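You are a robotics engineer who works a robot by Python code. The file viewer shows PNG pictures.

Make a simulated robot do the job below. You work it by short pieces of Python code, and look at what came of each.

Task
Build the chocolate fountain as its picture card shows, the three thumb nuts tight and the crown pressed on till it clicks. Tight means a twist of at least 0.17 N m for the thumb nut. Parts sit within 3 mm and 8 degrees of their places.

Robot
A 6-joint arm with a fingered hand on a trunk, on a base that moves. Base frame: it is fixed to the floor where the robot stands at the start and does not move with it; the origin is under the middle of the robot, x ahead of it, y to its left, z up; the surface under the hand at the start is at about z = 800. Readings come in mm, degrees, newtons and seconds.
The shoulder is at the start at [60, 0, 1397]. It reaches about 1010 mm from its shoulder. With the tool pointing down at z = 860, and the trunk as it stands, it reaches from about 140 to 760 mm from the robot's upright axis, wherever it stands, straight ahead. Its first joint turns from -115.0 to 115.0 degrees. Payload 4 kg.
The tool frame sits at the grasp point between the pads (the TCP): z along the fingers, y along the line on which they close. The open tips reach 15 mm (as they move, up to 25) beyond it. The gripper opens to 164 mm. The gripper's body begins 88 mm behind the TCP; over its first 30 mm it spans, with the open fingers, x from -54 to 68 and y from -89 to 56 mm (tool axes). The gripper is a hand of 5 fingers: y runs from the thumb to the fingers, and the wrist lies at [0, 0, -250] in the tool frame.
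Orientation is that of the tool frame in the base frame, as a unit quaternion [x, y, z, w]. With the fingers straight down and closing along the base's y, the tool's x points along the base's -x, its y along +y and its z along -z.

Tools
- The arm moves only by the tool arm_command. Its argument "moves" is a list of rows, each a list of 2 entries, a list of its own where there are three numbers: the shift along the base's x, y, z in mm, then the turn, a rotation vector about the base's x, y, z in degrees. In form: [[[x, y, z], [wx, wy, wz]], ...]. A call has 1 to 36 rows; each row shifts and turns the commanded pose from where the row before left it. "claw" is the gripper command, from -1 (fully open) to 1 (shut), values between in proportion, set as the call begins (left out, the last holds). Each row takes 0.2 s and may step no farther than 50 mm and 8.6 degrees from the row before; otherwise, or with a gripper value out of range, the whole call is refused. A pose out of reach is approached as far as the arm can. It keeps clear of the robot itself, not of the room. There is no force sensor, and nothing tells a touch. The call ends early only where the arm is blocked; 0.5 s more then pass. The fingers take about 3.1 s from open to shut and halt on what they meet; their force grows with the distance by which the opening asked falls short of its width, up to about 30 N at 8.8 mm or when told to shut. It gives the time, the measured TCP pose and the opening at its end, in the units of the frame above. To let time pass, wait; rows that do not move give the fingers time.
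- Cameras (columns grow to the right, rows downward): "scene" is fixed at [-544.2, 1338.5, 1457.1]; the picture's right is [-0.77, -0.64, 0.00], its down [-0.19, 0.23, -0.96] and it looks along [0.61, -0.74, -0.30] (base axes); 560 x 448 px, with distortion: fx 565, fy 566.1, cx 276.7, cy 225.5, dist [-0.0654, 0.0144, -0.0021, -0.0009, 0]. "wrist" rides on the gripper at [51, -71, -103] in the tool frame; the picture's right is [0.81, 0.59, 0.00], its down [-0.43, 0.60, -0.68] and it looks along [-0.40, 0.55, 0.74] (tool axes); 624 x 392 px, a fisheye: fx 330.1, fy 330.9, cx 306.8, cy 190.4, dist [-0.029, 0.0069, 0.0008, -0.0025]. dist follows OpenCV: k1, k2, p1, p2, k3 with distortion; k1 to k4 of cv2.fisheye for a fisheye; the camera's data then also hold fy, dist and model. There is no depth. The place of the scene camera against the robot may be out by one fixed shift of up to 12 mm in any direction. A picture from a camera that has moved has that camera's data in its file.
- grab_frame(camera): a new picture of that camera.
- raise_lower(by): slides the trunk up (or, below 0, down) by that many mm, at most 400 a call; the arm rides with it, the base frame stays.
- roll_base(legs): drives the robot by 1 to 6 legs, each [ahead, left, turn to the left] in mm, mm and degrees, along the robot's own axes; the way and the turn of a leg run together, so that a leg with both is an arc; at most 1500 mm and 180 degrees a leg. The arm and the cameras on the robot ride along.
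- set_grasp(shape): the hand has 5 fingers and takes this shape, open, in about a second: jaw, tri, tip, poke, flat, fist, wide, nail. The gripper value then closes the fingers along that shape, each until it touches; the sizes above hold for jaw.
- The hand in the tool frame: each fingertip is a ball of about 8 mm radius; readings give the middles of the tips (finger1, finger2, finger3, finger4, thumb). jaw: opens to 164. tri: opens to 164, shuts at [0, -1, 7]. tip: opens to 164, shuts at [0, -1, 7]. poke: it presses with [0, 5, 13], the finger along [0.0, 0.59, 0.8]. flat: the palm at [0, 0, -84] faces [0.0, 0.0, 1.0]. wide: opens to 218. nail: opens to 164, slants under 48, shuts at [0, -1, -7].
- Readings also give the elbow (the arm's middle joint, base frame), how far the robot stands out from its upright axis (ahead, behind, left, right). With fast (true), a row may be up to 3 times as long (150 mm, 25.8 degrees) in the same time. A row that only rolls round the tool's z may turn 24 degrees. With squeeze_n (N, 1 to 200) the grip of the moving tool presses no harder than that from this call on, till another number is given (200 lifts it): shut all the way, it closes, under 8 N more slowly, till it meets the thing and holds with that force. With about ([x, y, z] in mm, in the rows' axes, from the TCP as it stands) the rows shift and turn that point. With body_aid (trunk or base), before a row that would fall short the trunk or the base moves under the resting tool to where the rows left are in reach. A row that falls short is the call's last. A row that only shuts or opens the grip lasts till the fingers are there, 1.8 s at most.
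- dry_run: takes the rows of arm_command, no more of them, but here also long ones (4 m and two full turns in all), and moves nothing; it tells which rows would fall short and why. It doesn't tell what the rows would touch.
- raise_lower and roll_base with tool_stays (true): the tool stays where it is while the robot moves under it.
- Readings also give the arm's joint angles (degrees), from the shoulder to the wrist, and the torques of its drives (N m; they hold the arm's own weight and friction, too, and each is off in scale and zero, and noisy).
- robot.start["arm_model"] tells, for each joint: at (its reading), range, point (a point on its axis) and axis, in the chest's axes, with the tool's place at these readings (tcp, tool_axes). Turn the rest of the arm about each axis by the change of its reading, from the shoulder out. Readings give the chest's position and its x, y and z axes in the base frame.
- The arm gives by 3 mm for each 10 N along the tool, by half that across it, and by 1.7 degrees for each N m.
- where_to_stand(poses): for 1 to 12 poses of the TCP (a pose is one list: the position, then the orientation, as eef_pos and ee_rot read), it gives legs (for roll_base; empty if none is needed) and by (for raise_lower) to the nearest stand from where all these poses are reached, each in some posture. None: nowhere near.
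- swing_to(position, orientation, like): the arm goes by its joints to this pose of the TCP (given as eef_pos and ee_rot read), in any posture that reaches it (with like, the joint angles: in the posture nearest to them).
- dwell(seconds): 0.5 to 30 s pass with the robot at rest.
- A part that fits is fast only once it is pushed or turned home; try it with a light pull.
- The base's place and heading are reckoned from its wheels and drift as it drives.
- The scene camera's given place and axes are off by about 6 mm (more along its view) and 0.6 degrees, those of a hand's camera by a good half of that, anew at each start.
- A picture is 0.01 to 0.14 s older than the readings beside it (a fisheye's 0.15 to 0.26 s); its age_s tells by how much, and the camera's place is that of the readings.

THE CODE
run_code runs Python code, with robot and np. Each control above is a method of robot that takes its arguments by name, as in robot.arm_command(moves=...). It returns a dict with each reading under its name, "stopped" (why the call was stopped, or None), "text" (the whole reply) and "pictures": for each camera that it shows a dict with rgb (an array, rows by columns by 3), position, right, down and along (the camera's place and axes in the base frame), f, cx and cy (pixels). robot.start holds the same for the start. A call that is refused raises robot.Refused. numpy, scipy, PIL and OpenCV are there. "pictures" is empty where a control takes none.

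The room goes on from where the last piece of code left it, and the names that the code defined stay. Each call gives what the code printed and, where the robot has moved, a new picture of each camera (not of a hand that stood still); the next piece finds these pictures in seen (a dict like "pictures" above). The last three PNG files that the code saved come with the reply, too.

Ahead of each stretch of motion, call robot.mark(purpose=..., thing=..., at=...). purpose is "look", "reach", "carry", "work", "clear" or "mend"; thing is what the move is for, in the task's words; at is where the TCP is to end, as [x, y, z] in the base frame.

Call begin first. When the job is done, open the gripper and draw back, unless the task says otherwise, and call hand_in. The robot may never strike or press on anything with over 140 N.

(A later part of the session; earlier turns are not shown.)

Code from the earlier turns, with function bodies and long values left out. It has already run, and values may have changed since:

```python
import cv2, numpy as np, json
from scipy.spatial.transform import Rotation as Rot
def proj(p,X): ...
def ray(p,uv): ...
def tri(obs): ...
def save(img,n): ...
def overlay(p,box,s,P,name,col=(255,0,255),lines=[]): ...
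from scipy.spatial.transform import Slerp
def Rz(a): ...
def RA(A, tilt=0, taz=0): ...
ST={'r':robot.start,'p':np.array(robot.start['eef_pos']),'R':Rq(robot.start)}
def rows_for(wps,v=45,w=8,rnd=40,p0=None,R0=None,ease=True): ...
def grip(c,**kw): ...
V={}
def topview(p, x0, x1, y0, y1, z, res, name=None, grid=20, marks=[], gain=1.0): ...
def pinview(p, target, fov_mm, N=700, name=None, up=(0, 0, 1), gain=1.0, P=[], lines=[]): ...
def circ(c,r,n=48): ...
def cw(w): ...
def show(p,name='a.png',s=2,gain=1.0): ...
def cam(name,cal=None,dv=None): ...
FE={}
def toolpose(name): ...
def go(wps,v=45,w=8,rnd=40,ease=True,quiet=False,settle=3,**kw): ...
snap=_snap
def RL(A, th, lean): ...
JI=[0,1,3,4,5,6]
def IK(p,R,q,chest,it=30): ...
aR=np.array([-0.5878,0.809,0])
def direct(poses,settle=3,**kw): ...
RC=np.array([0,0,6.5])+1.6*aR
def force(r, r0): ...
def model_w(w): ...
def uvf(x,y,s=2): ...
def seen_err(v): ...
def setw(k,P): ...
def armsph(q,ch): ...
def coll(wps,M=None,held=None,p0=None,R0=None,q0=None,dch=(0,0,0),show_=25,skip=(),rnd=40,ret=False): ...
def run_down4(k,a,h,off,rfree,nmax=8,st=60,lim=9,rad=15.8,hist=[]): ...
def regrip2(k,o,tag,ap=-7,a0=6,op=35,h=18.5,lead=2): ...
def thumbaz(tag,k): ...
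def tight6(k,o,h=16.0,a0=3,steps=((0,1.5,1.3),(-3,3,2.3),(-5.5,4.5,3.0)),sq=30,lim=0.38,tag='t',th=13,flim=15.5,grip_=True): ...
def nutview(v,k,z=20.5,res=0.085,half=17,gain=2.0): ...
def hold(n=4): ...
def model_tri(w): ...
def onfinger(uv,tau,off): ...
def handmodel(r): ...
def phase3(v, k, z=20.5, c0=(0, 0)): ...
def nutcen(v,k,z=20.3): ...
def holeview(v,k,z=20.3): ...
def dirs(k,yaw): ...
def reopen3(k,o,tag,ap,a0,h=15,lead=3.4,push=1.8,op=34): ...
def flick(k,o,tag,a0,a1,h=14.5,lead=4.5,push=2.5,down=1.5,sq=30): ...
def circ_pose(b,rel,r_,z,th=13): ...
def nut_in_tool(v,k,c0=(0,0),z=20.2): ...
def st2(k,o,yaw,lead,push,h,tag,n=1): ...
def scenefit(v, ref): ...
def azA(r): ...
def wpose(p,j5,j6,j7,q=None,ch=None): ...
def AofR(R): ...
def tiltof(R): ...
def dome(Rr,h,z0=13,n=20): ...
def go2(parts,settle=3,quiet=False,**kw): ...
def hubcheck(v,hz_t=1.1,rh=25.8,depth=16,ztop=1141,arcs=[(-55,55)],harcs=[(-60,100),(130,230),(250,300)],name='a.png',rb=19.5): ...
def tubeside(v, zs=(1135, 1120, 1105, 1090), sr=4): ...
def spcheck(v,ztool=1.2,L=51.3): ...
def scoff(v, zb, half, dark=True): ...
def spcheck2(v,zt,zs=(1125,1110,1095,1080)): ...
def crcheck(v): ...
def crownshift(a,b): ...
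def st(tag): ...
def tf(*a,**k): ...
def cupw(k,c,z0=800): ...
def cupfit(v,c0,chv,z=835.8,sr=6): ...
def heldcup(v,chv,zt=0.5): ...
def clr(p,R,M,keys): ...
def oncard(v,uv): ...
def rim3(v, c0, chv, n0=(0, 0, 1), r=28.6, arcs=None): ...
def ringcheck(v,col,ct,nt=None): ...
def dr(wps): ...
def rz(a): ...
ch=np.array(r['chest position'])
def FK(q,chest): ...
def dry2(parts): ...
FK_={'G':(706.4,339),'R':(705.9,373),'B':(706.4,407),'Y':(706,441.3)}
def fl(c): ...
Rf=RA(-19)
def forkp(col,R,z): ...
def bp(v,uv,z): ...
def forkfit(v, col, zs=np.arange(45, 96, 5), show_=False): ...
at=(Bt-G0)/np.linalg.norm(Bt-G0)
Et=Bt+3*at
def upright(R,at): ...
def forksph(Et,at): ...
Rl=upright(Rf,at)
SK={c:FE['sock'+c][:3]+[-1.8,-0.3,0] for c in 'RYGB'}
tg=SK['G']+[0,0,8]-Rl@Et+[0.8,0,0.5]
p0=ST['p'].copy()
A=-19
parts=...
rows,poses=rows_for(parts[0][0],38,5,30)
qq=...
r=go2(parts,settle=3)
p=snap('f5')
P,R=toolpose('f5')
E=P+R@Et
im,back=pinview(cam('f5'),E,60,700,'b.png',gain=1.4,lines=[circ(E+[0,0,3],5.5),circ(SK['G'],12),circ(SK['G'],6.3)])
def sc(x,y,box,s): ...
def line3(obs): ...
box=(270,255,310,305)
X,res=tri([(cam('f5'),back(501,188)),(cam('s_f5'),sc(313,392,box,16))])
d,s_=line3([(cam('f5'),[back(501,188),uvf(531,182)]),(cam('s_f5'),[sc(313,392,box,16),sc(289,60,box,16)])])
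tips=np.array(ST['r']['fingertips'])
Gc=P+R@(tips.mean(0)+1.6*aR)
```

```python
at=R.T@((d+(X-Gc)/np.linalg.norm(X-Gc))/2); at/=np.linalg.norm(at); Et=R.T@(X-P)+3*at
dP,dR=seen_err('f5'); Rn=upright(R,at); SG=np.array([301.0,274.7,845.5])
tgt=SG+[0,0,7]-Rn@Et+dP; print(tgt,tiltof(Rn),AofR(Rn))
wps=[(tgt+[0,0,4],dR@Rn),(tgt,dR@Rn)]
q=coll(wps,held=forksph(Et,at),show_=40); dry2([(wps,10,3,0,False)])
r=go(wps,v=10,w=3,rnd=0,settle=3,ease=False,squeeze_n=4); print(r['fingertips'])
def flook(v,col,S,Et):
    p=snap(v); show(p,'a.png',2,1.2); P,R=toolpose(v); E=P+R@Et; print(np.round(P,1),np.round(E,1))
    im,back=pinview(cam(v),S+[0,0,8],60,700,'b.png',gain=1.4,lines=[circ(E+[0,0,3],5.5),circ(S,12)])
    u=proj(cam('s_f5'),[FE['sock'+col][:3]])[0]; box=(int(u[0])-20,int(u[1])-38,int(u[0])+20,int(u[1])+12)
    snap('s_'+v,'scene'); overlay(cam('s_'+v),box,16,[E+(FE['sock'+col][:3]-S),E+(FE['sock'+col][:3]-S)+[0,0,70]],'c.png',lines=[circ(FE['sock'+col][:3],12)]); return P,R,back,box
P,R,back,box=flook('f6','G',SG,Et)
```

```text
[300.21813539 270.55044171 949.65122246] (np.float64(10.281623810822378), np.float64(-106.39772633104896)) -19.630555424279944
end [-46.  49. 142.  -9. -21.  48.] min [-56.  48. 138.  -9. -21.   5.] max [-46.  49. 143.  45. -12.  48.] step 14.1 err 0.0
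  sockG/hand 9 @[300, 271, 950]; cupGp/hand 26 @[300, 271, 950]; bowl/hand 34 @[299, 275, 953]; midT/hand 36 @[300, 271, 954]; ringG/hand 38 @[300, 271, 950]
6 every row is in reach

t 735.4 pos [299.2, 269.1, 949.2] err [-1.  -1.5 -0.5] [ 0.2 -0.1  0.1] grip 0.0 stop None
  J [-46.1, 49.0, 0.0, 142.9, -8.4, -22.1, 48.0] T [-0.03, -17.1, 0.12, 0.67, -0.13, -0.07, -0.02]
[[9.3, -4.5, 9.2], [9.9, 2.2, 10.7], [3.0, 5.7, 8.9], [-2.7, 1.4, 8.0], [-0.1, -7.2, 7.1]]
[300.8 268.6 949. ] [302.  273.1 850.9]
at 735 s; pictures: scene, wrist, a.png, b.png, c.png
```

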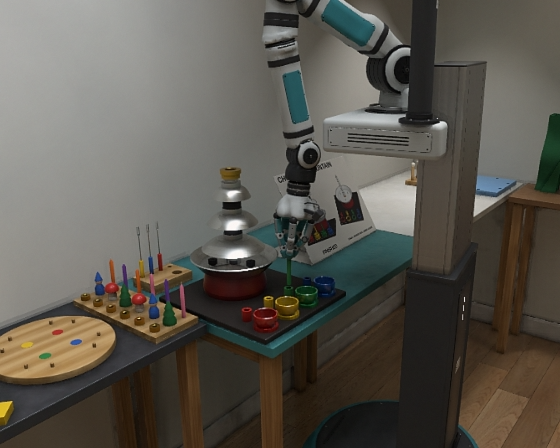

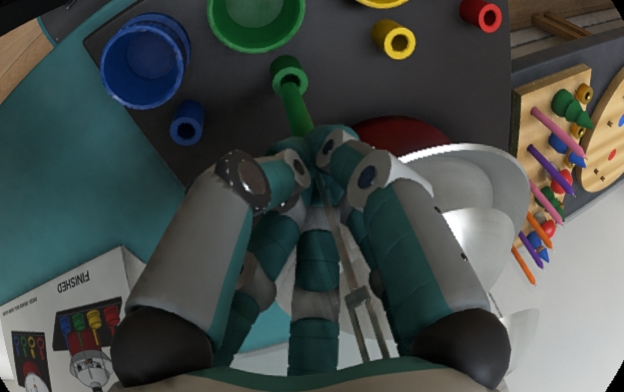

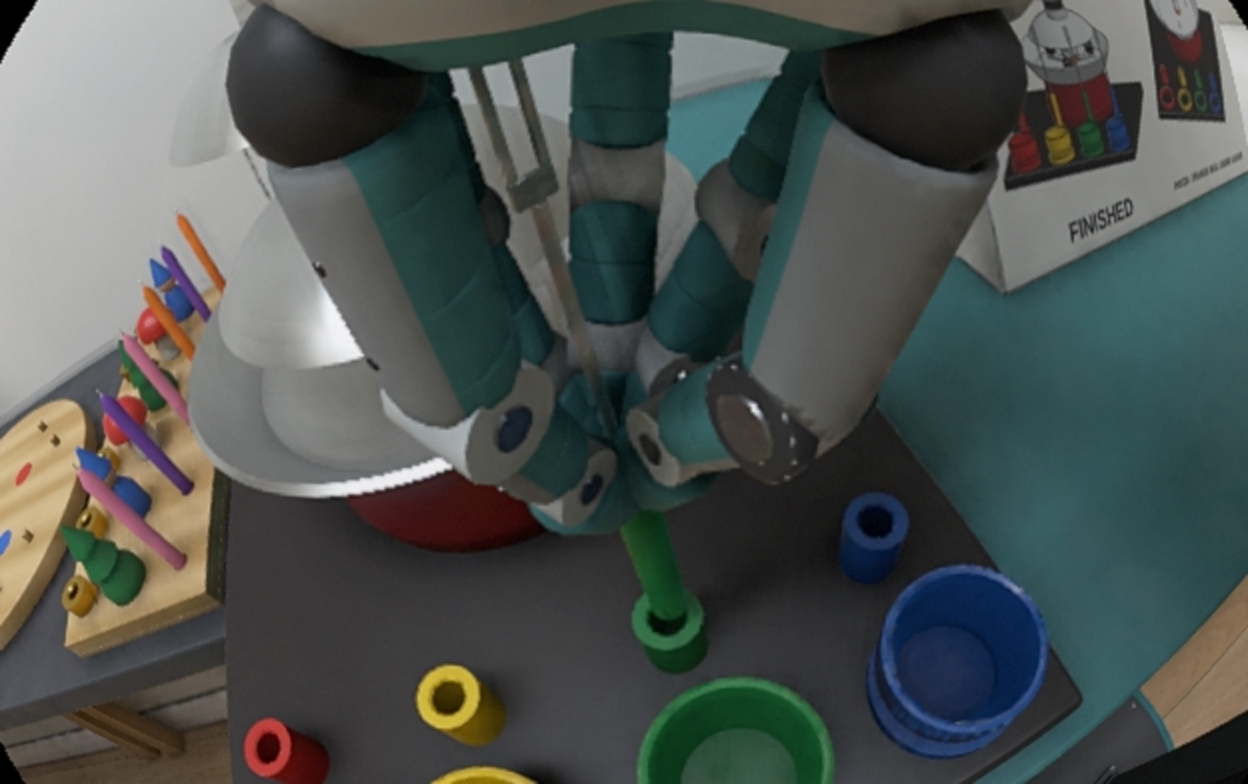

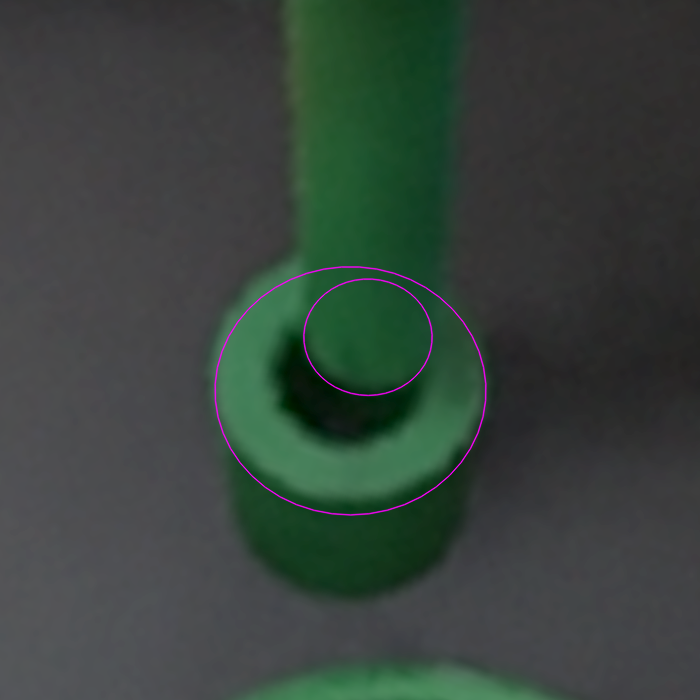

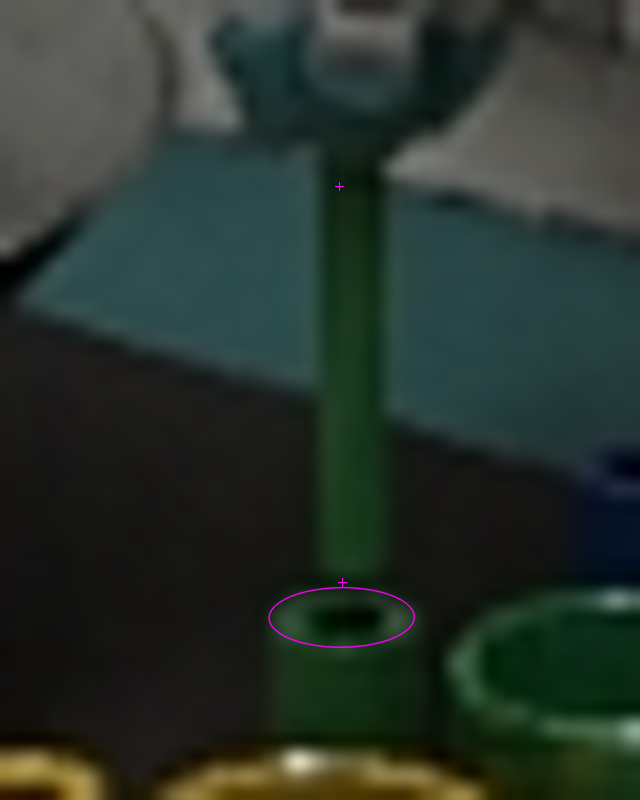

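```python
r0=ST['r']; p_=ST['p'].copy(); Rn_=ST['R']; o=np.array([0.45,1.35,0])
r=direct([(p_+o+[0,0,-1.5],Rn_),(p_+o+[0,0,-5],Rn_),(p_+o+[0,0,-9],Rn_),(p_+o+[0,0,-13],Rn_),(p_+o+[0,0,-17],Rn_)],settle=2); print(force(r,r0),r['fingertips'])
P,R,back,box=flook('f7','G',SG,Et)
```

```text
t 736.8 pos [299.1, 270.2, 931.2] err [-1.6 -1.7 -1.5] [ 0.2 -0.1  0.1] grip 0.0 stop None
  J [-46.5, 52.6, 0.0, 140.8, -7.7, -23.6, 47.7] T [0.2, -17.41, -0.75, 0.62, -0.19, -0.13, 0.04]
[ 0.2 -0.2 -1. ] [[9.3, -4.5, 9.2], [9.9, 2.2, 10.7], [3.0, 5.7, 8.9], [-2.9, 0.5, 9.3], [-0.4, -7.6, 8.4]]
[298.4 272.5 932.1] [299.6 277.1 834. ]
at 737 s; pictures: scene, wrist, a.png, b.png, c.png
```

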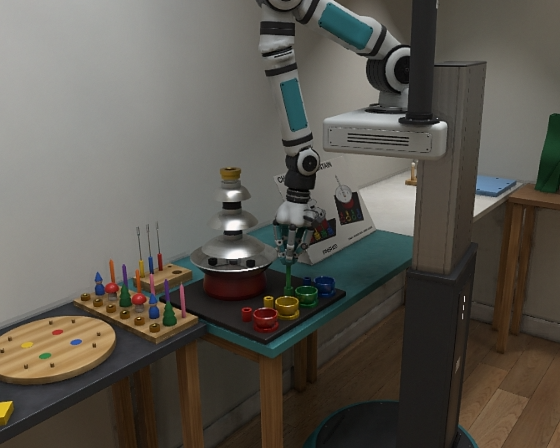

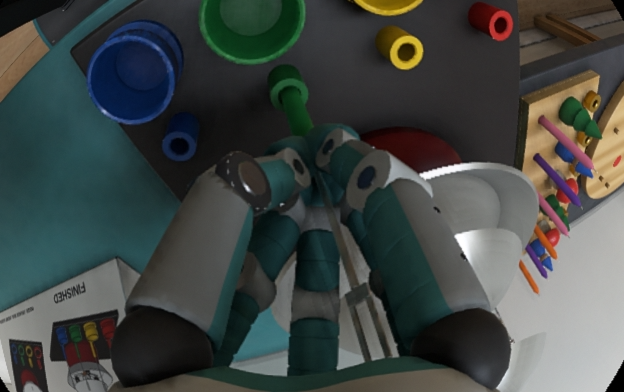

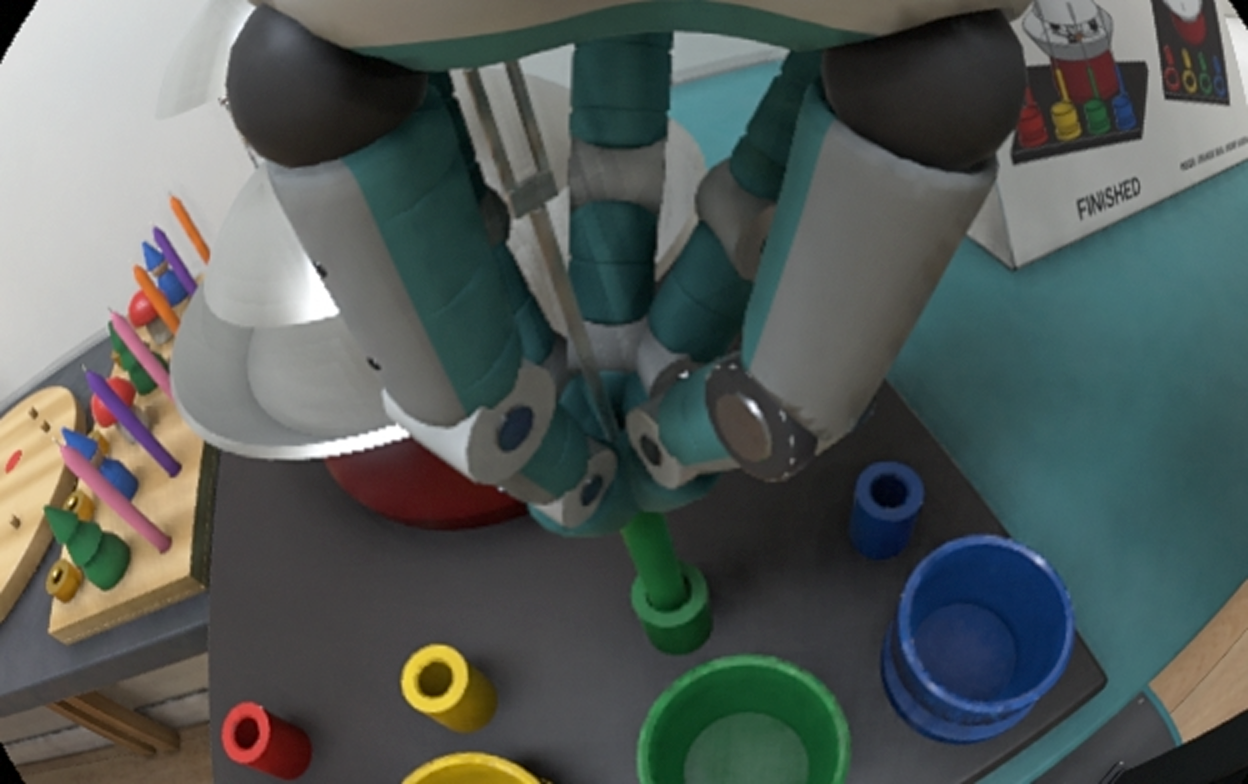

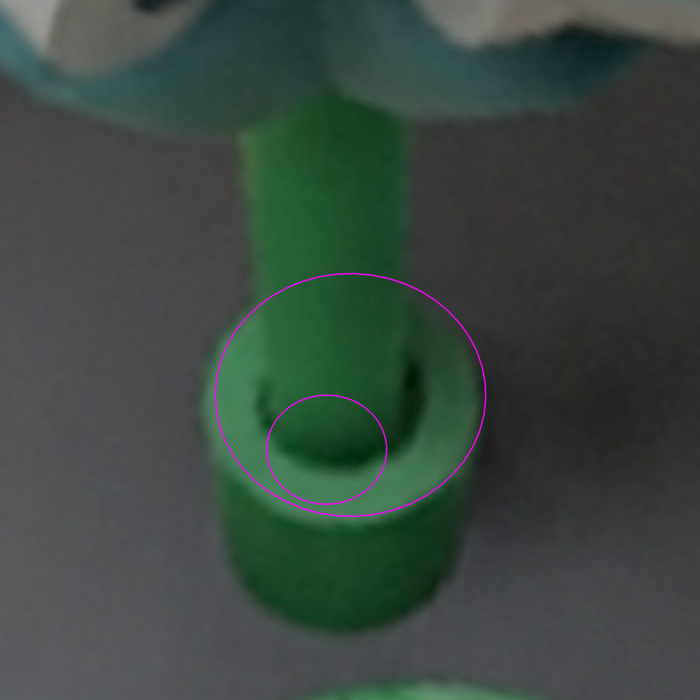

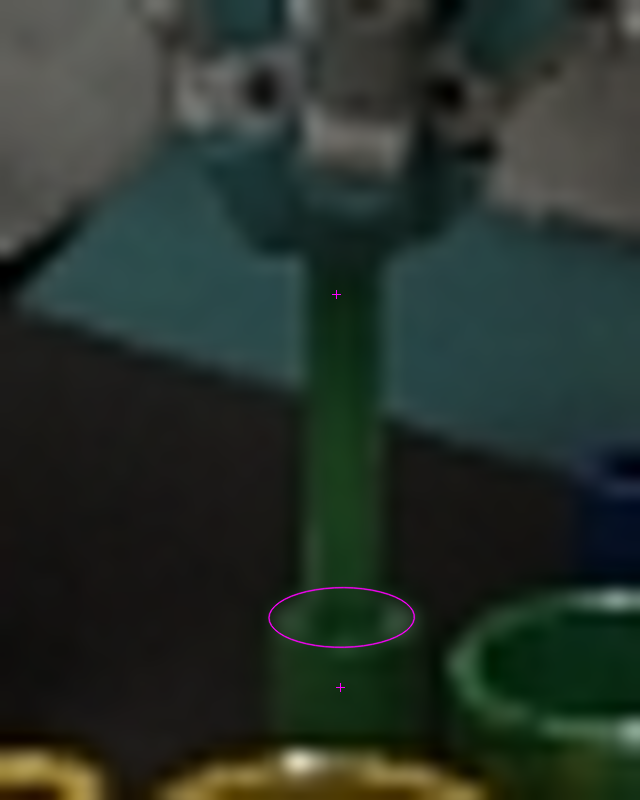

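```python
ims=[]
for v,c,z in (('f2',(705.6,339.1),954),('f4',None,None),('f7',(299.8,276),988)):
    if c is None: continue
    ims.append(topview(cam(v),c[0]-16,c[0]+16,c[1]-12,c[1]+12,z,0.05,None,grid=0,gain=1.4))
ims.append(topview(cam('f2'),705-16,705+16,407.3-12,407.3+12,954,0.05,None,grid=0,gain=1.4))
save(np.hstack(ims),'a.png')
a=pinview(cam('f2'),(705.6,339.1,962),40,500,None,gain=1.4)[0]; b=pinview(cam('f7'),(299.8,276,996),40,500,None,gain=1.4)[0]; save(np.hstack([a,b]),'b.png')
```

```text
at 737 s; pictures: a.png, b.png
```

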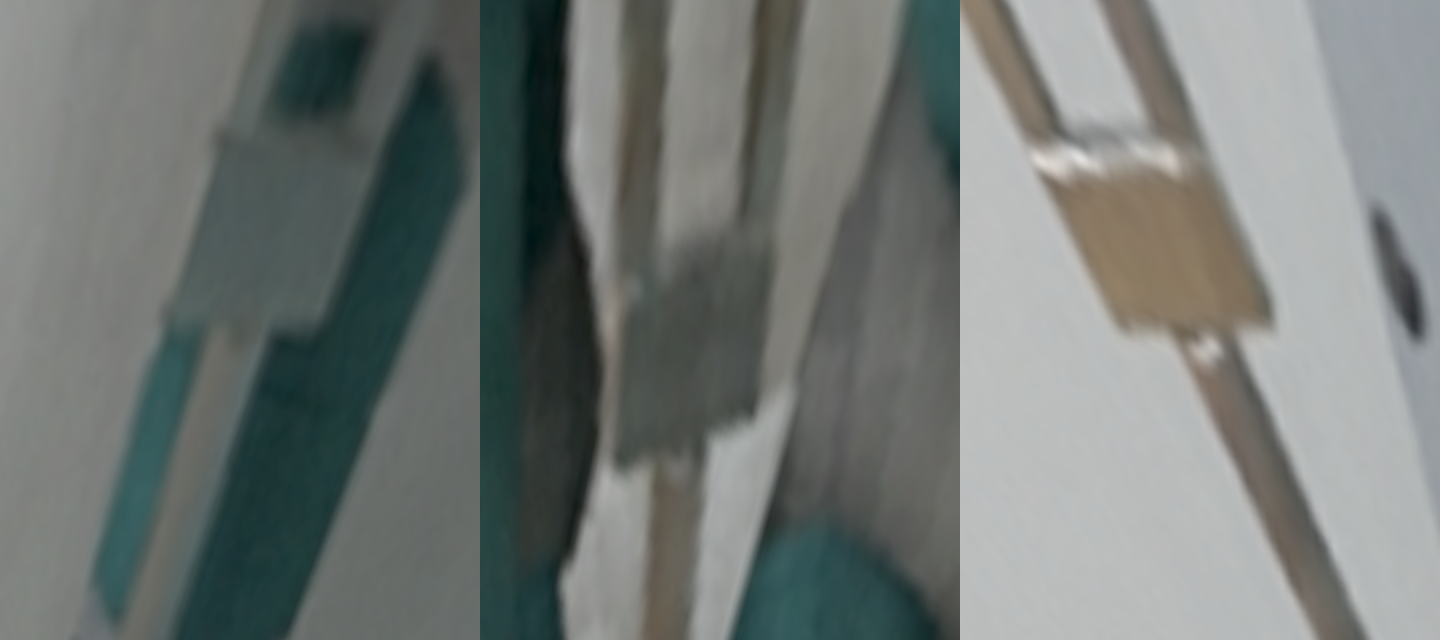

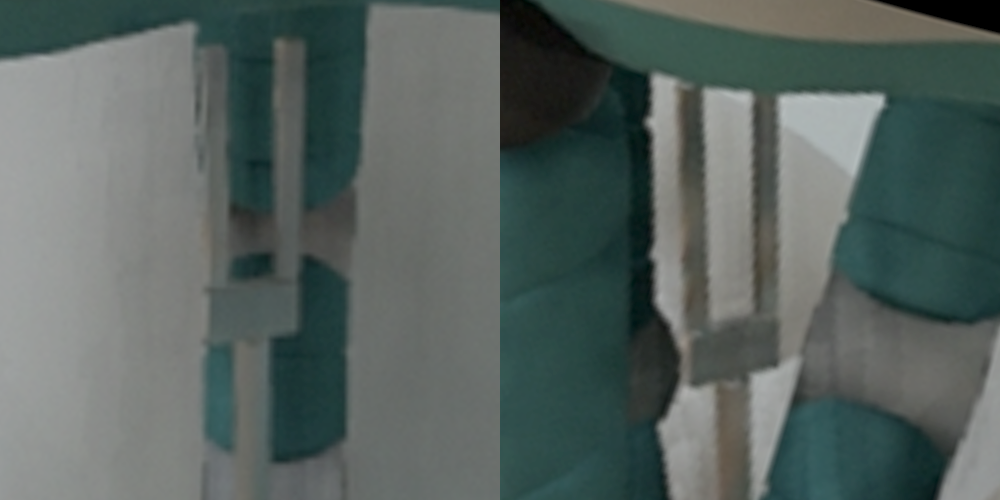

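```python
import inspect
p=snap('g0'); show(p,'a.png',2,1.2)
snap('s_g0','scene'); show(V['s_g0'],'b.png',2,1.0)
P,R=toolpose('g0'); print(P,ST['p'],AofR(R),tiltof(R)); print(ST['r']['fingertips'],ST['r']['joint angles'])
for n in ['Et','at','EtG','atG']:
    print(n, globals().get(n))
```

```text
[298.38154297 272.46084579 932.08920577] [300.66813539 271.90044171 932.65122246] -19.693611532616508 (np.float64(10.320789321398284), np.float64(-106.26689992358858))
[[9.3, -4.5, 9.2], [9.9, 2.2, 10.7], [3.0, 5.7, 8.9], [-2.9, 0.5, 9.3], [-0.4, -7.6, 8.4]] [-46.5, 52.6, 0.0, 140.8, -7.7, -23.6, 47.7]
Et [-10.80389908  -7.05106064  97.32309928]
at [-0.15017187 -0.09646705  0.98394233]
EtG None
atG None
at 737 s; pictures: a.png, b.png
```

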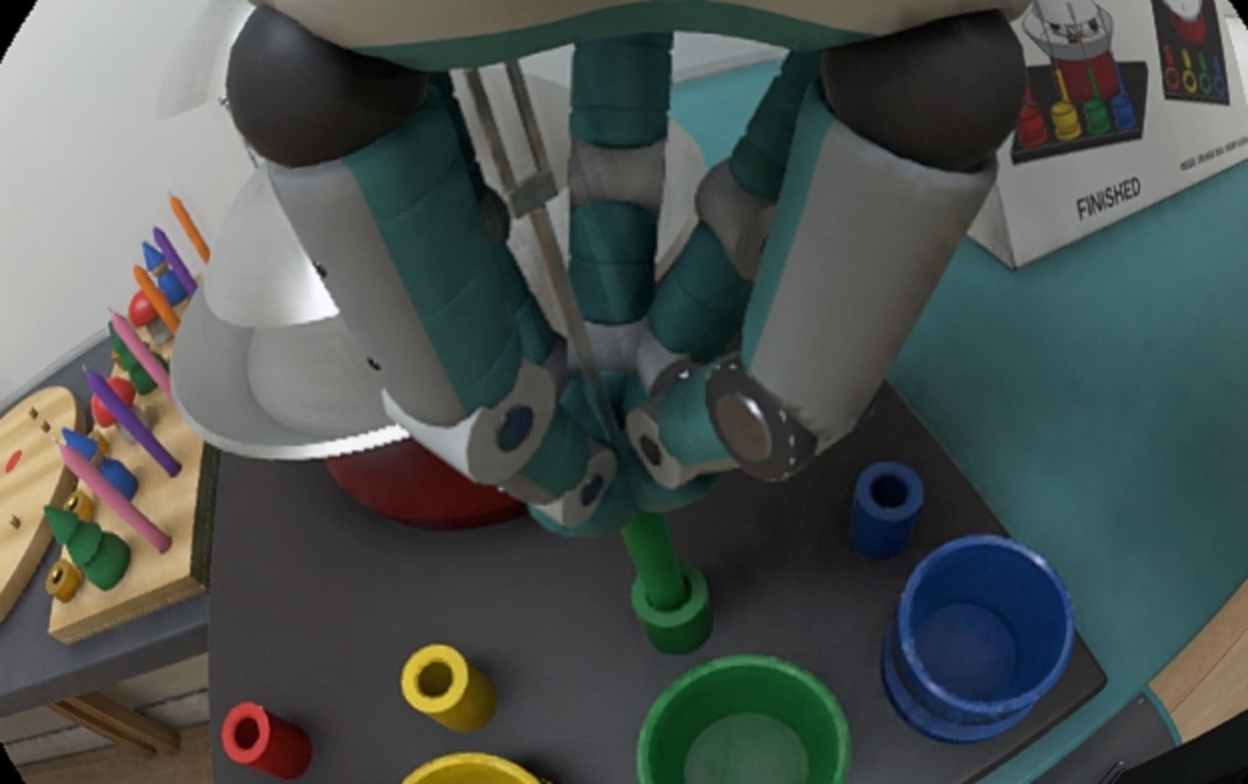

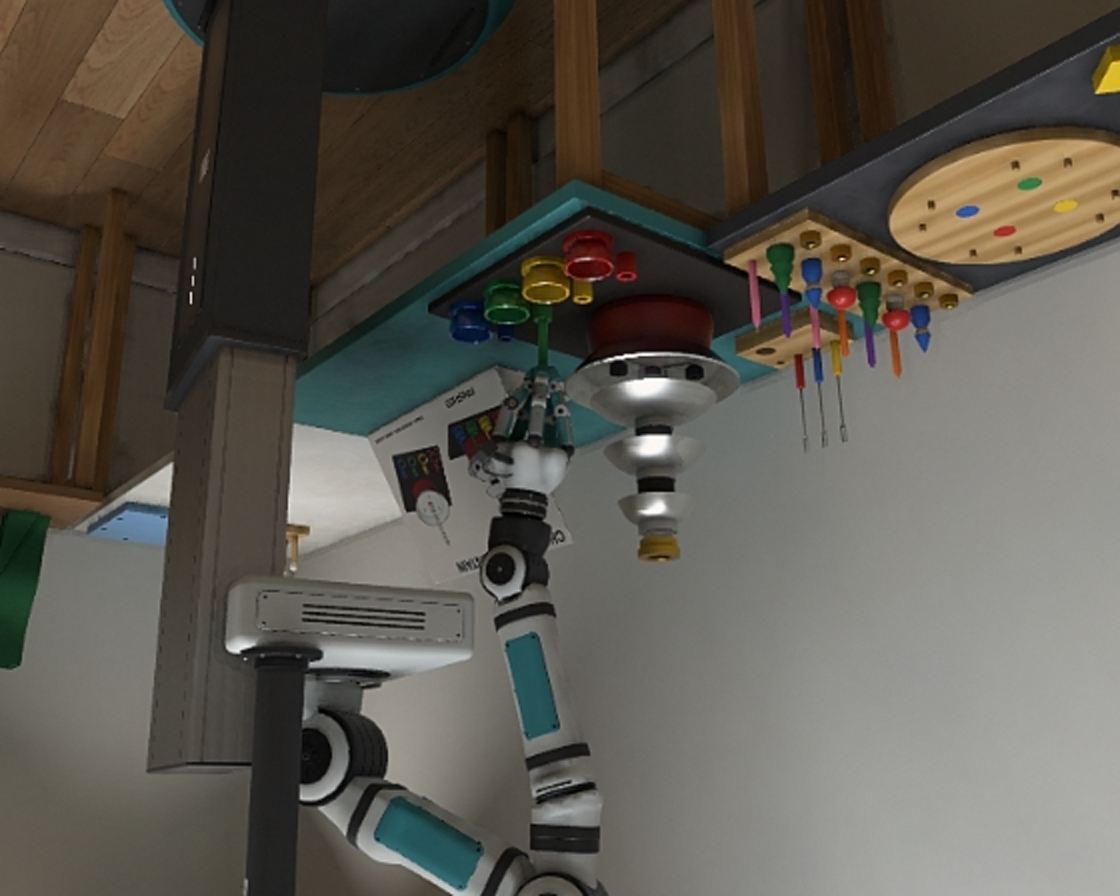

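```python
S=SK['G']; p0,R0=ST['p'].copy(),ST['R'].copy()
Ecmd=p0+R0@Et; print('Ecmd',Ecmd,'axis',R0@at)
def yawabout(p,R,E,deg,dz):
    Z=Rz(deg); return E+Z@(p-E)+[0,0,dz],Z@R
for deg in (0,-10,-15,-21):
    p1,R1=yawabout(p0,R0,Ecmd,deg,-16)
    print('deg',deg,np.round(p1,1))
    q=coll([(p1,R1)],show_=25,skip=('sockG',))
    coll([(p1+[0,0,50],R1),(p1+[0,0,100],R1)],M=model_w(26),p0=p1,R0=R1,q0=q,show_=25,skip=('sockG',))
```

```text
Ecmd [301.80390958 276.27921433 834.58102458] axis [-0.00114724 -0.00132237 -0.99999847]
deg 0 [300.7 271.9 916.7]
end [-46.  56. 139.  -8. -24.  47.] min [-46.  54. 139.  -8. -24.  47.] max [-46.  56. 140.  -8. -24.  47.] step 1.6 err 0.0
  bowl/hand 12 @[301, 272, 917]
end [-46.  34. 148. -14. -13.  54.] min [-46.  34. 140. -14. -23.  47.] max [-46.  54. 148.  -8. -13.  54.] step 2.3 err 0.0
  bowl/hand 14 @[301, 272, 927]
deg -10 [299.9 272.2 916.7]
end [-48.  56. 139.  -2. -25.  54.] min [-48.  53. 139.  -7. -25.  49.] max [-47.  56. 140.  -2. -23.  54.] step 1.7 err 0.0
  bowl/hand 11 @[300, 272, 917]
end [-48.  34. 149.  -5. -13.  57.] min [-48.  34. 140.  -5. -24.  54.] max [-48.  54. 149.  -3. -13.  57.] step 2.3 err 0.0
  bowl/hand 15 @[300, 272, 927]
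deg -15 [299.6 272.3 916.7]
end [-49.  56. 139.   0. -25.  58.] min [-49.  53. 139.  -7. -25.  49.] max [-47.  56. 140.   0. -23.  58.] step 1.8 err 0.0
  bowl/hand 10 @[300, 272, 917]
end [-49.  34. 149.   0. -13.  58.] min [-49.  34. 140.   0. -24.  58.] max [-49.  54. 149.   0. -13.  58.] step 2.3 err 0.0
  bowl/hand 15 @[300, 272, 927]
deg -21 [299.2 272.6 916.7]
end [-50.  56. 139.   3. -25.  62.] min [-50.  53. 139.  -7. -25.  49.] max [-47.  56. 140.   3. -23.  62.] step 1.7 err 0.0
  bowl/hand 10 @[299, 273, 917]
end [-50.  34. 149.   6. -13.  59.] min [-50.  34. 140.   3. -24.  59.] max [-50.  54. 149.   6. -13.  62.] step 2.3 err 0.0
  bowl/hand 14 @[299, 273, 927]
at 737 s; pictures: none, as the robot has not moved
```

```python
wps=[yawabout(p0,R0,Ecmd,-21*s,-16*s) for s in (0.25,0.5,0.75,1.0)]
robot.mark(purpose='carry',thing='green fork',at=np.round(wps[-1][0],1).tolist())
r0=ST['r']
r=direct(wps,settle=3)
print(force(r,r0))
P,R,back,box=flook('g1','G',SK['G'],Et)
```

```text
t 738.3 pos [296.9, 272.5, 915.8] err [-2.3 -0.1 -0.9] [ 0.1 -0.2  0.2] grip 0.0 stop None
  J [-50.8, 55.9, 0.0, 139.2, 3.5, -25.6, 62.2] T [-0.37, -17.84, -0.16, 0.66, -0.16, -0.02, 0.0]
[ 0.4  0.3 -0.9]
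[297.4 271.4 915.7] [300.4 275.3 817.6]
at 738 s; pictures: scene, wrist, a.png, b.png, c.png
```

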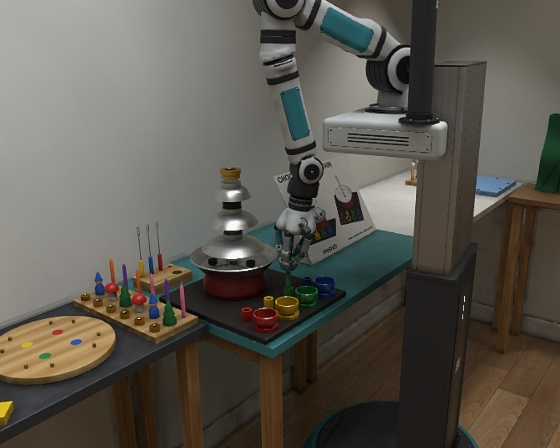

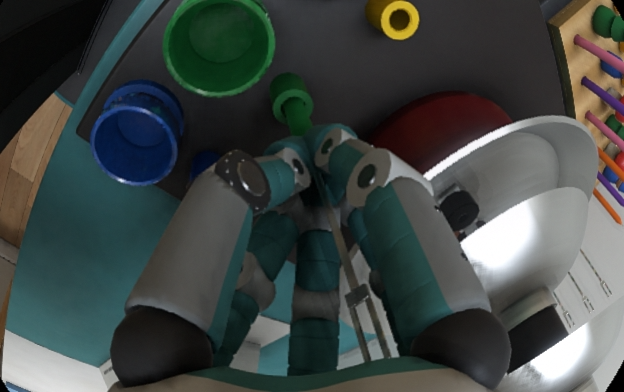

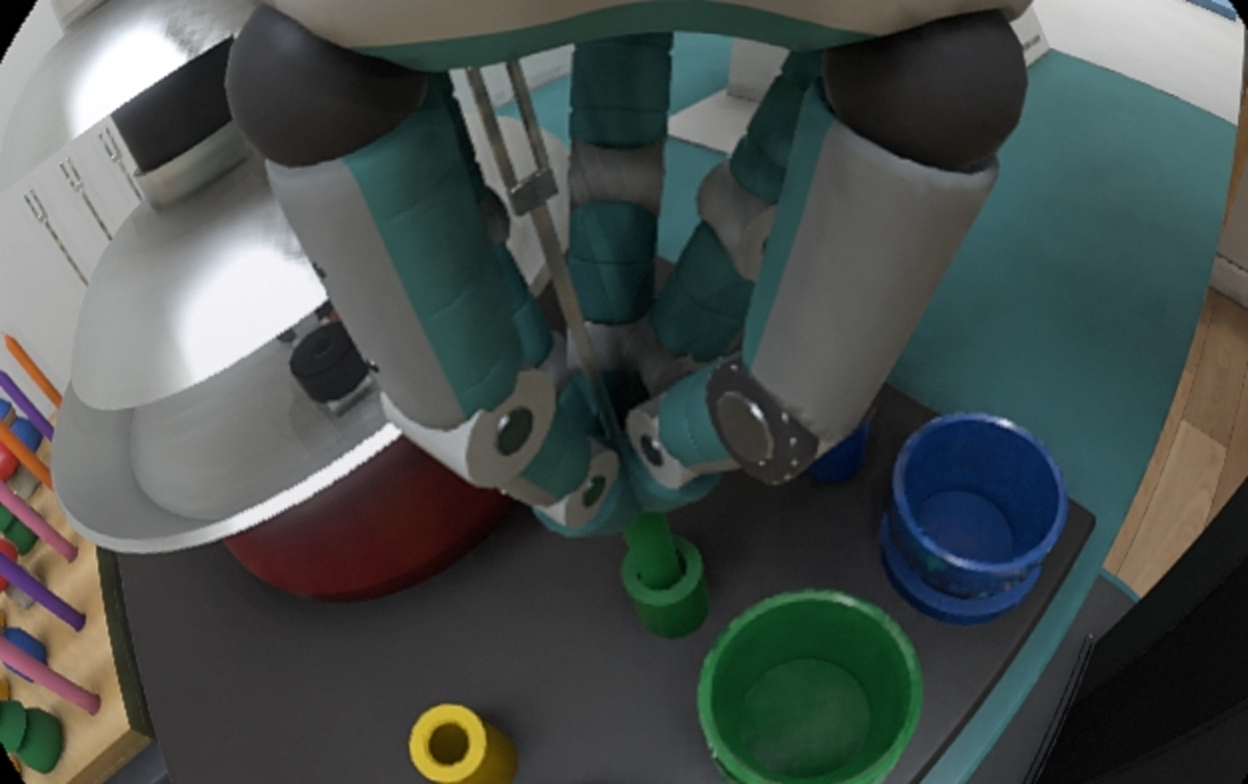

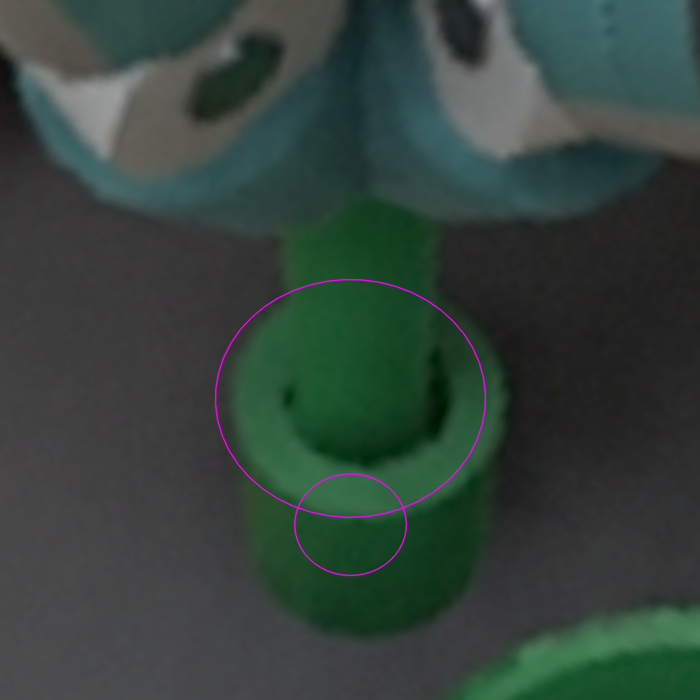

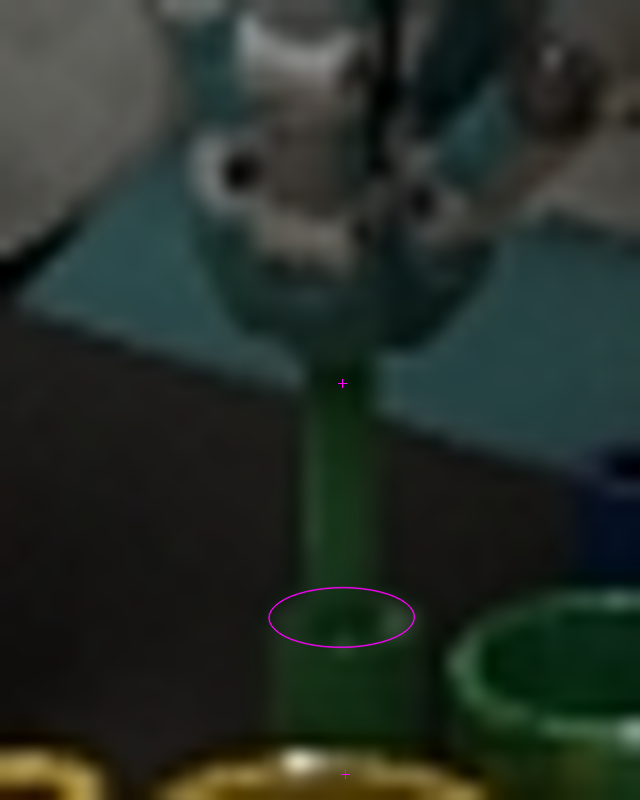

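```python
def forkcloud(xy,z0):
    pts=[]
    for z in np.arange(0,78,3):
        for a in np.radians(np.arange(0,360,45)): pts.append([xy[0]+5.5*np.cos(a),xy[1]+5.5*np.sin(a),z0+z])
    for z in np.arange(78,180,2):
        pts.append([xy[0],xy[1],z0+z])
        if z>150:
            for s in(-4,4): pts.append([xy[0],xy[1]+s,z0+z])
    return np.array(pts)
setw('forkGs',forkcloud(SK['G'],818))
print(FK_,RC,aR)
FK_['R']=np.array([704.,373.3]);FK_['B']=np.array([704.2,407.2]);FK_['Y']=np.array([704.1,441.2])
for k in 'RBY': setw('fork'+k,forkcloud(FK_[k],800))
pS,RS=ST['p'].copy(),ST['R'].copy()
coll([(pS+[0,0,1],RS)],M=model_w(26),skip=('sockG',))
Rv=RA(-40.6)
off=pS-toolpose('g1')[0]; print('off',off)
pc=np.r_[SK['G'][:2]+off[:2]-(Rv@RC)[:2],0]
RY=RA(18)
up=[(pc+[0,0,965],Slerp([0,1],Rot.from_matrix([RS,Rv]))(0.6).as_matrix()),(pc+[0,0,1025],Rv)]
q=coll(up,M=model_w(26),skip=('sockG',),rnd=10)
way=[((275,400,1032),RA(-25)),((345,490,1035),RA(-10)),((470,520,1040),RA(5)),((640,470,1030),RY),(forkp('Y',RY,1003),RY)]
q=coll(way,M=model_w(30),p0=up[-1][0],R0=Rv,q0=q,show_=60)
dry2([(up,25,5,10,True),(way,45,8,60,True)])
```

```text
{'G': (706.4, 339), 'R': (705.9, 373), 'B': (706.4, 407), 'Y': (706, 441.3)} [-0.94048  1.2944   6.5    ] [-0.5878  0.809   0.    ]
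end [-50.  56. 139.   3. -25.  62.] min [-50.  56. 139.   3. -25.  62.] max [-50.  56. 139.   3. -25.  62.] step 0 err 0.0
  bowl/hand 10 @[299, 273, 918]; forkGs/hand 10 @[299, 273, 918]
off [1.80916218 1.17299978 0.95570935]
end [-49.  33. 142.   1.   5.  63.] min [-50.  33. 139.  -9. -22.  58.] max [-49.  53. 142.   5.   5.  73.] step 14.6 err 0.0
  forkGs/hand 6 @[302, 277, 985]; bowl/hand 13 @[300, 274, 926]
end [-27.  73.  54.   0.  53. -17.] min [-60.  33.  54.   0.   6. -17.] max [-27.  73. 141.   0.  53.  63.] step 2.0 err 0.0
  forkY/hand 16 @[694, 445, 1007]; forkGs/hand 16 @[300, 287, 1026]; forkB/hand 17 @[703, 441, 1003]; wall/hand 22 @[703, 441, 1003]; wall/arm 35 @[703, 441, 1003]; forkR/hand 41 @[703, 441, 1003]; smallT/hand 48 @[300, 287, 1026]; midT/hand 55 @[300, 287, 1026]
21 every row is in reach
at 738 s; pictures: scene, wrist
```

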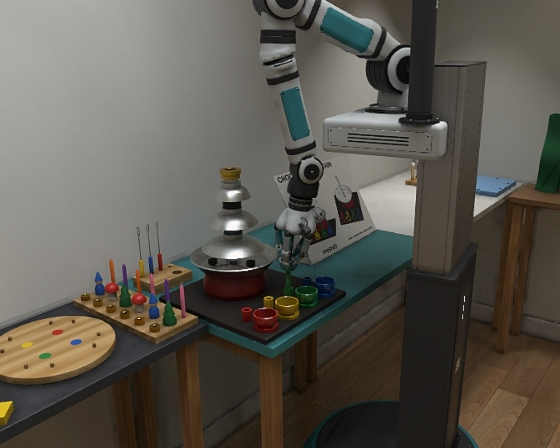

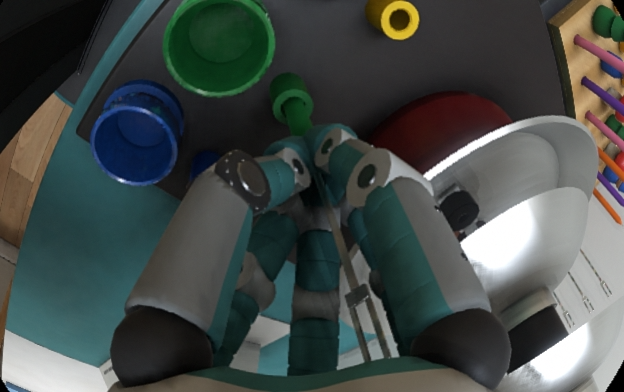

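```python
robot.mark(purpose='clear',thing='green fork',at=np.round(pc+[0,0,1025],1).tolist())
r=grip(cw(30),squeeze_n=200)
p=snap('g2'); show(p,'a.png',2,1.2)
snap('s_g2','scene')
u=proj(cam('s_f5'),[FE['sockG'][:3]])[0]; box=(int(u[0])-30,int(u[1])-70,int(u[0])+30,int(u[1])+12)
overlay(cam('s_g2'),box,10,[FE['sockG'][:3]+[0,0,50.5],FE['sockG'][:3]+[0,0,151]],'c.png',lines=[circ(FE['sockG'][:3],12)])
S=SK['G']
im,back=pinview(cam('g2'),S+[0,0,80],160,800,'b.png',gain=1.4,lines=[circ(np.r_[S[:2],896],5.5),circ(S,12),np.array([np.r_[S[:2],z] for z in (896,997)])])
```

```text
t 740.1 pos [296.0, 271.9, 916.0] err [-3.2 -0.7 -0.7] [ 0.1 -0.2  0.2] grip 29.7 stop None
  J [-50.9, 55.8, 0.0, 139.2, 3.5, -25.5, 62.3] T [0.24, -16.47, -0.6, 1.36, -0.05, -0.11, 0.01]
  tips [[21.6, -7.7, 7.5], [13.7, 18.0, 5.8], [-12.4, 19.0, 7.0], [-21.9, -7.5, 6.3], [0.4, -22.7, 7.1]]
at 740 s; pictures: scene, wrist, a.png, c.png, b.png
```

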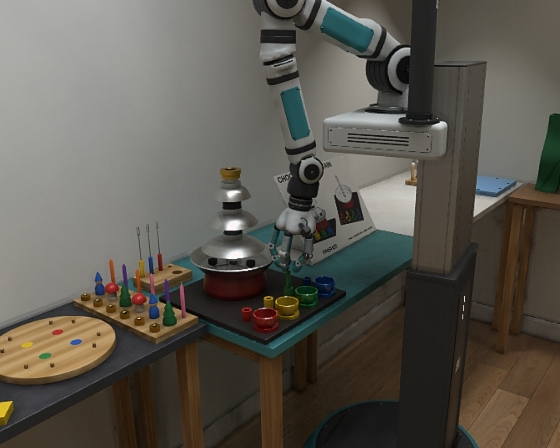

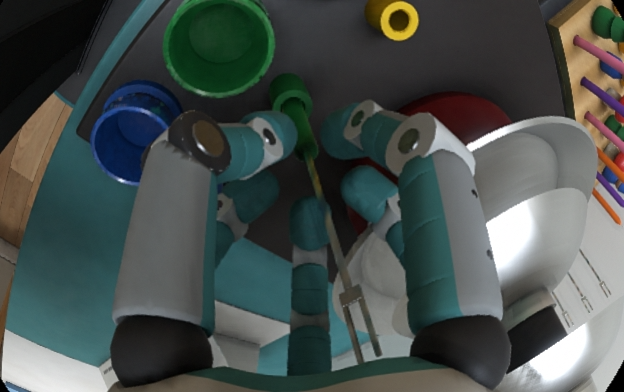

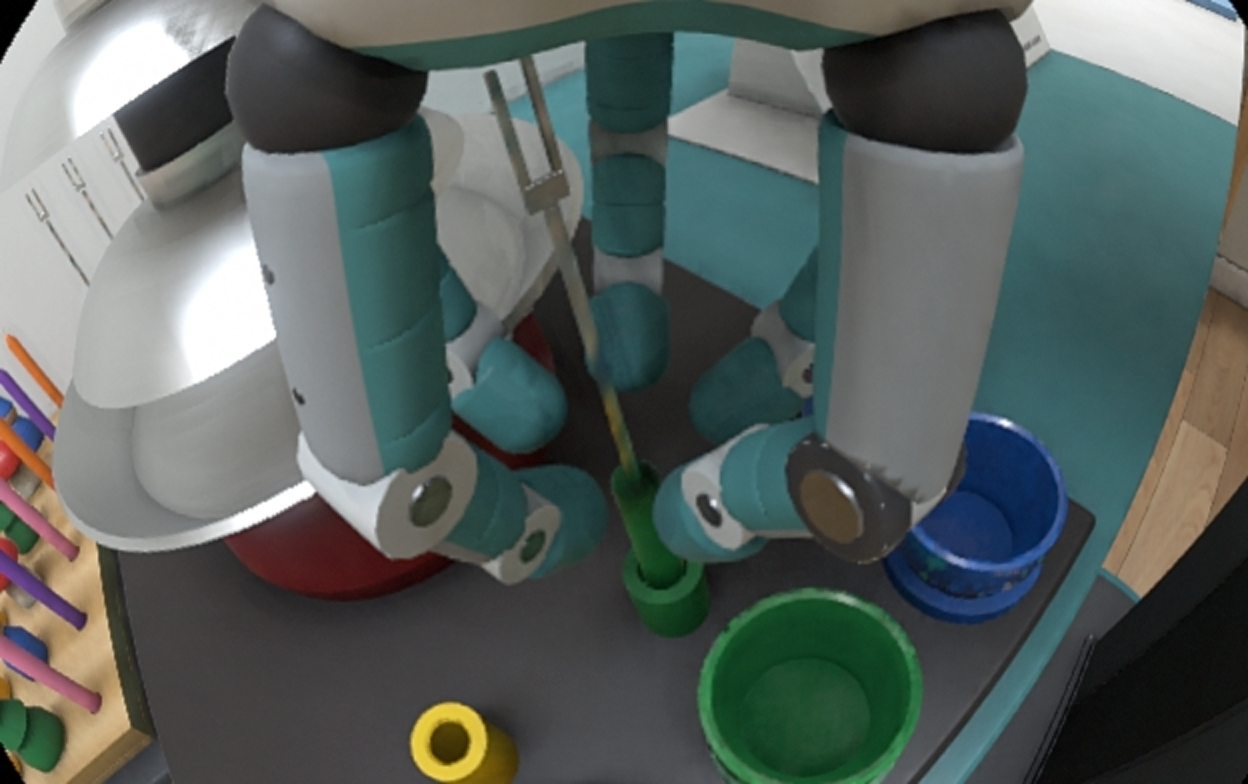

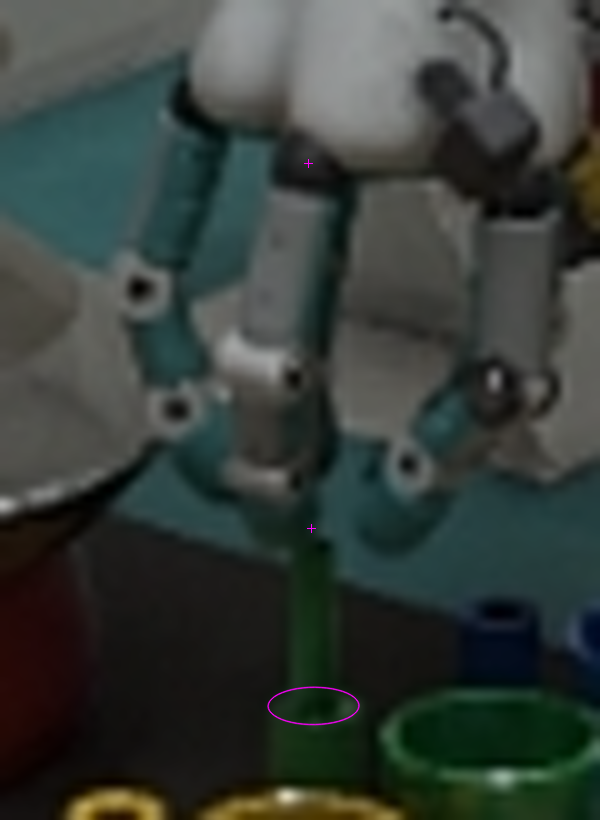

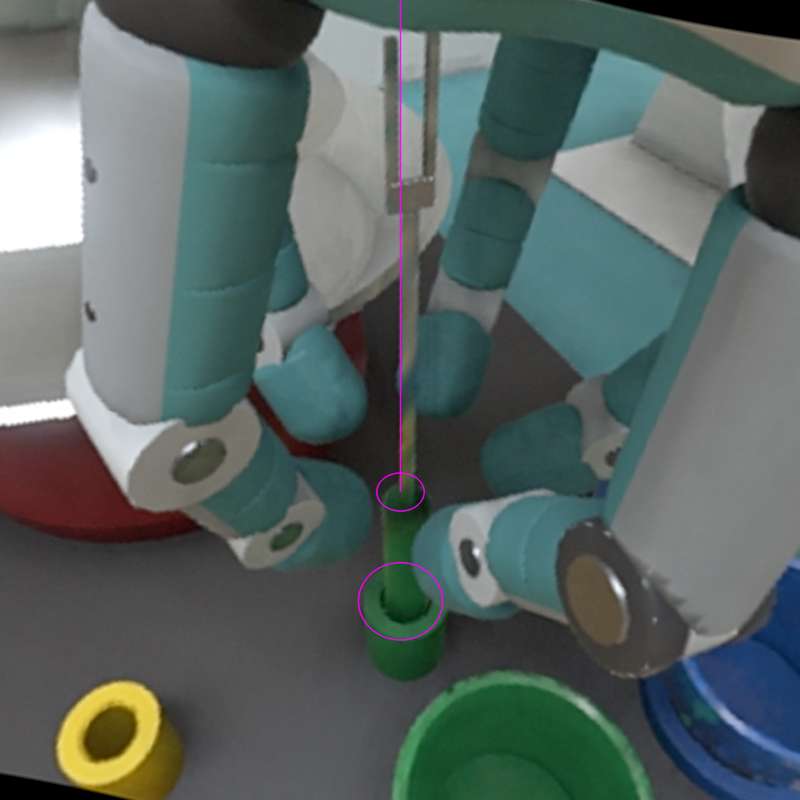

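```python
pc=np.r_[np.array([302.3,275.0])-(Rv@RC)[:2],0]
up=[(pc+[0,0,962],Rv),(pc+[0,0,1025],Rv)]
q=coll(up,M=model_w(30),skip=('sockG',),rnd=10)
robot.mark(purpose='clear',thing='green fork',at=np.round(pc+[0,0,1025],1).tolist())
r=go2([(up,25,4,10,True)],settle=0)
if not r['stopped']:
    robot.mark(purpose='reach',thing='yellow fork',at=np.round(forkp('Y',RY,1003),1).tolist())
    r=go2([(way,45,8,60,True)],settle=3)
p=snap('y0'); show(p,'a.png',2,1.2)
```

```text
end [-49.  33. 142.   1.   5.  63.] min [-50.  33. 138. -23. -20.  61.] max [-49.  53. 142.   3.   5.  87.] step 25.3 err 0.0
  forkGs/hand 10 @[301, 276, 976]; bowl/hand 12 @[300, 273, 926]
t 741.9 pos [299.7, 273.1, 1023.8] err [-1.4 -2.9 -1.2] [0.1 0.1 0.3] grip 29.7 stop None
  J [-49.2, 32.6, 0.0, 142.8, 2.1, 4.5, 61.4] T [-0.1, -14.39, -0.41, -2.04, -0.16, 0.14, 0.14]
t 746.4 pos [703.3, 440.2, 1000.6] err [ 0.7 -0.5 -2.4] [ 0.1  0.1 -0. ] grip 29.7 stop None
  J [-27.2, 72.2, 0.0, 55.4, 0.2, 52.2, -16.9] T [-0.04, -28.16, -0.75, -9.38, -0.05, 0.13, 0.11]
at 746 s; pictures: scene, wrist, a.png
```

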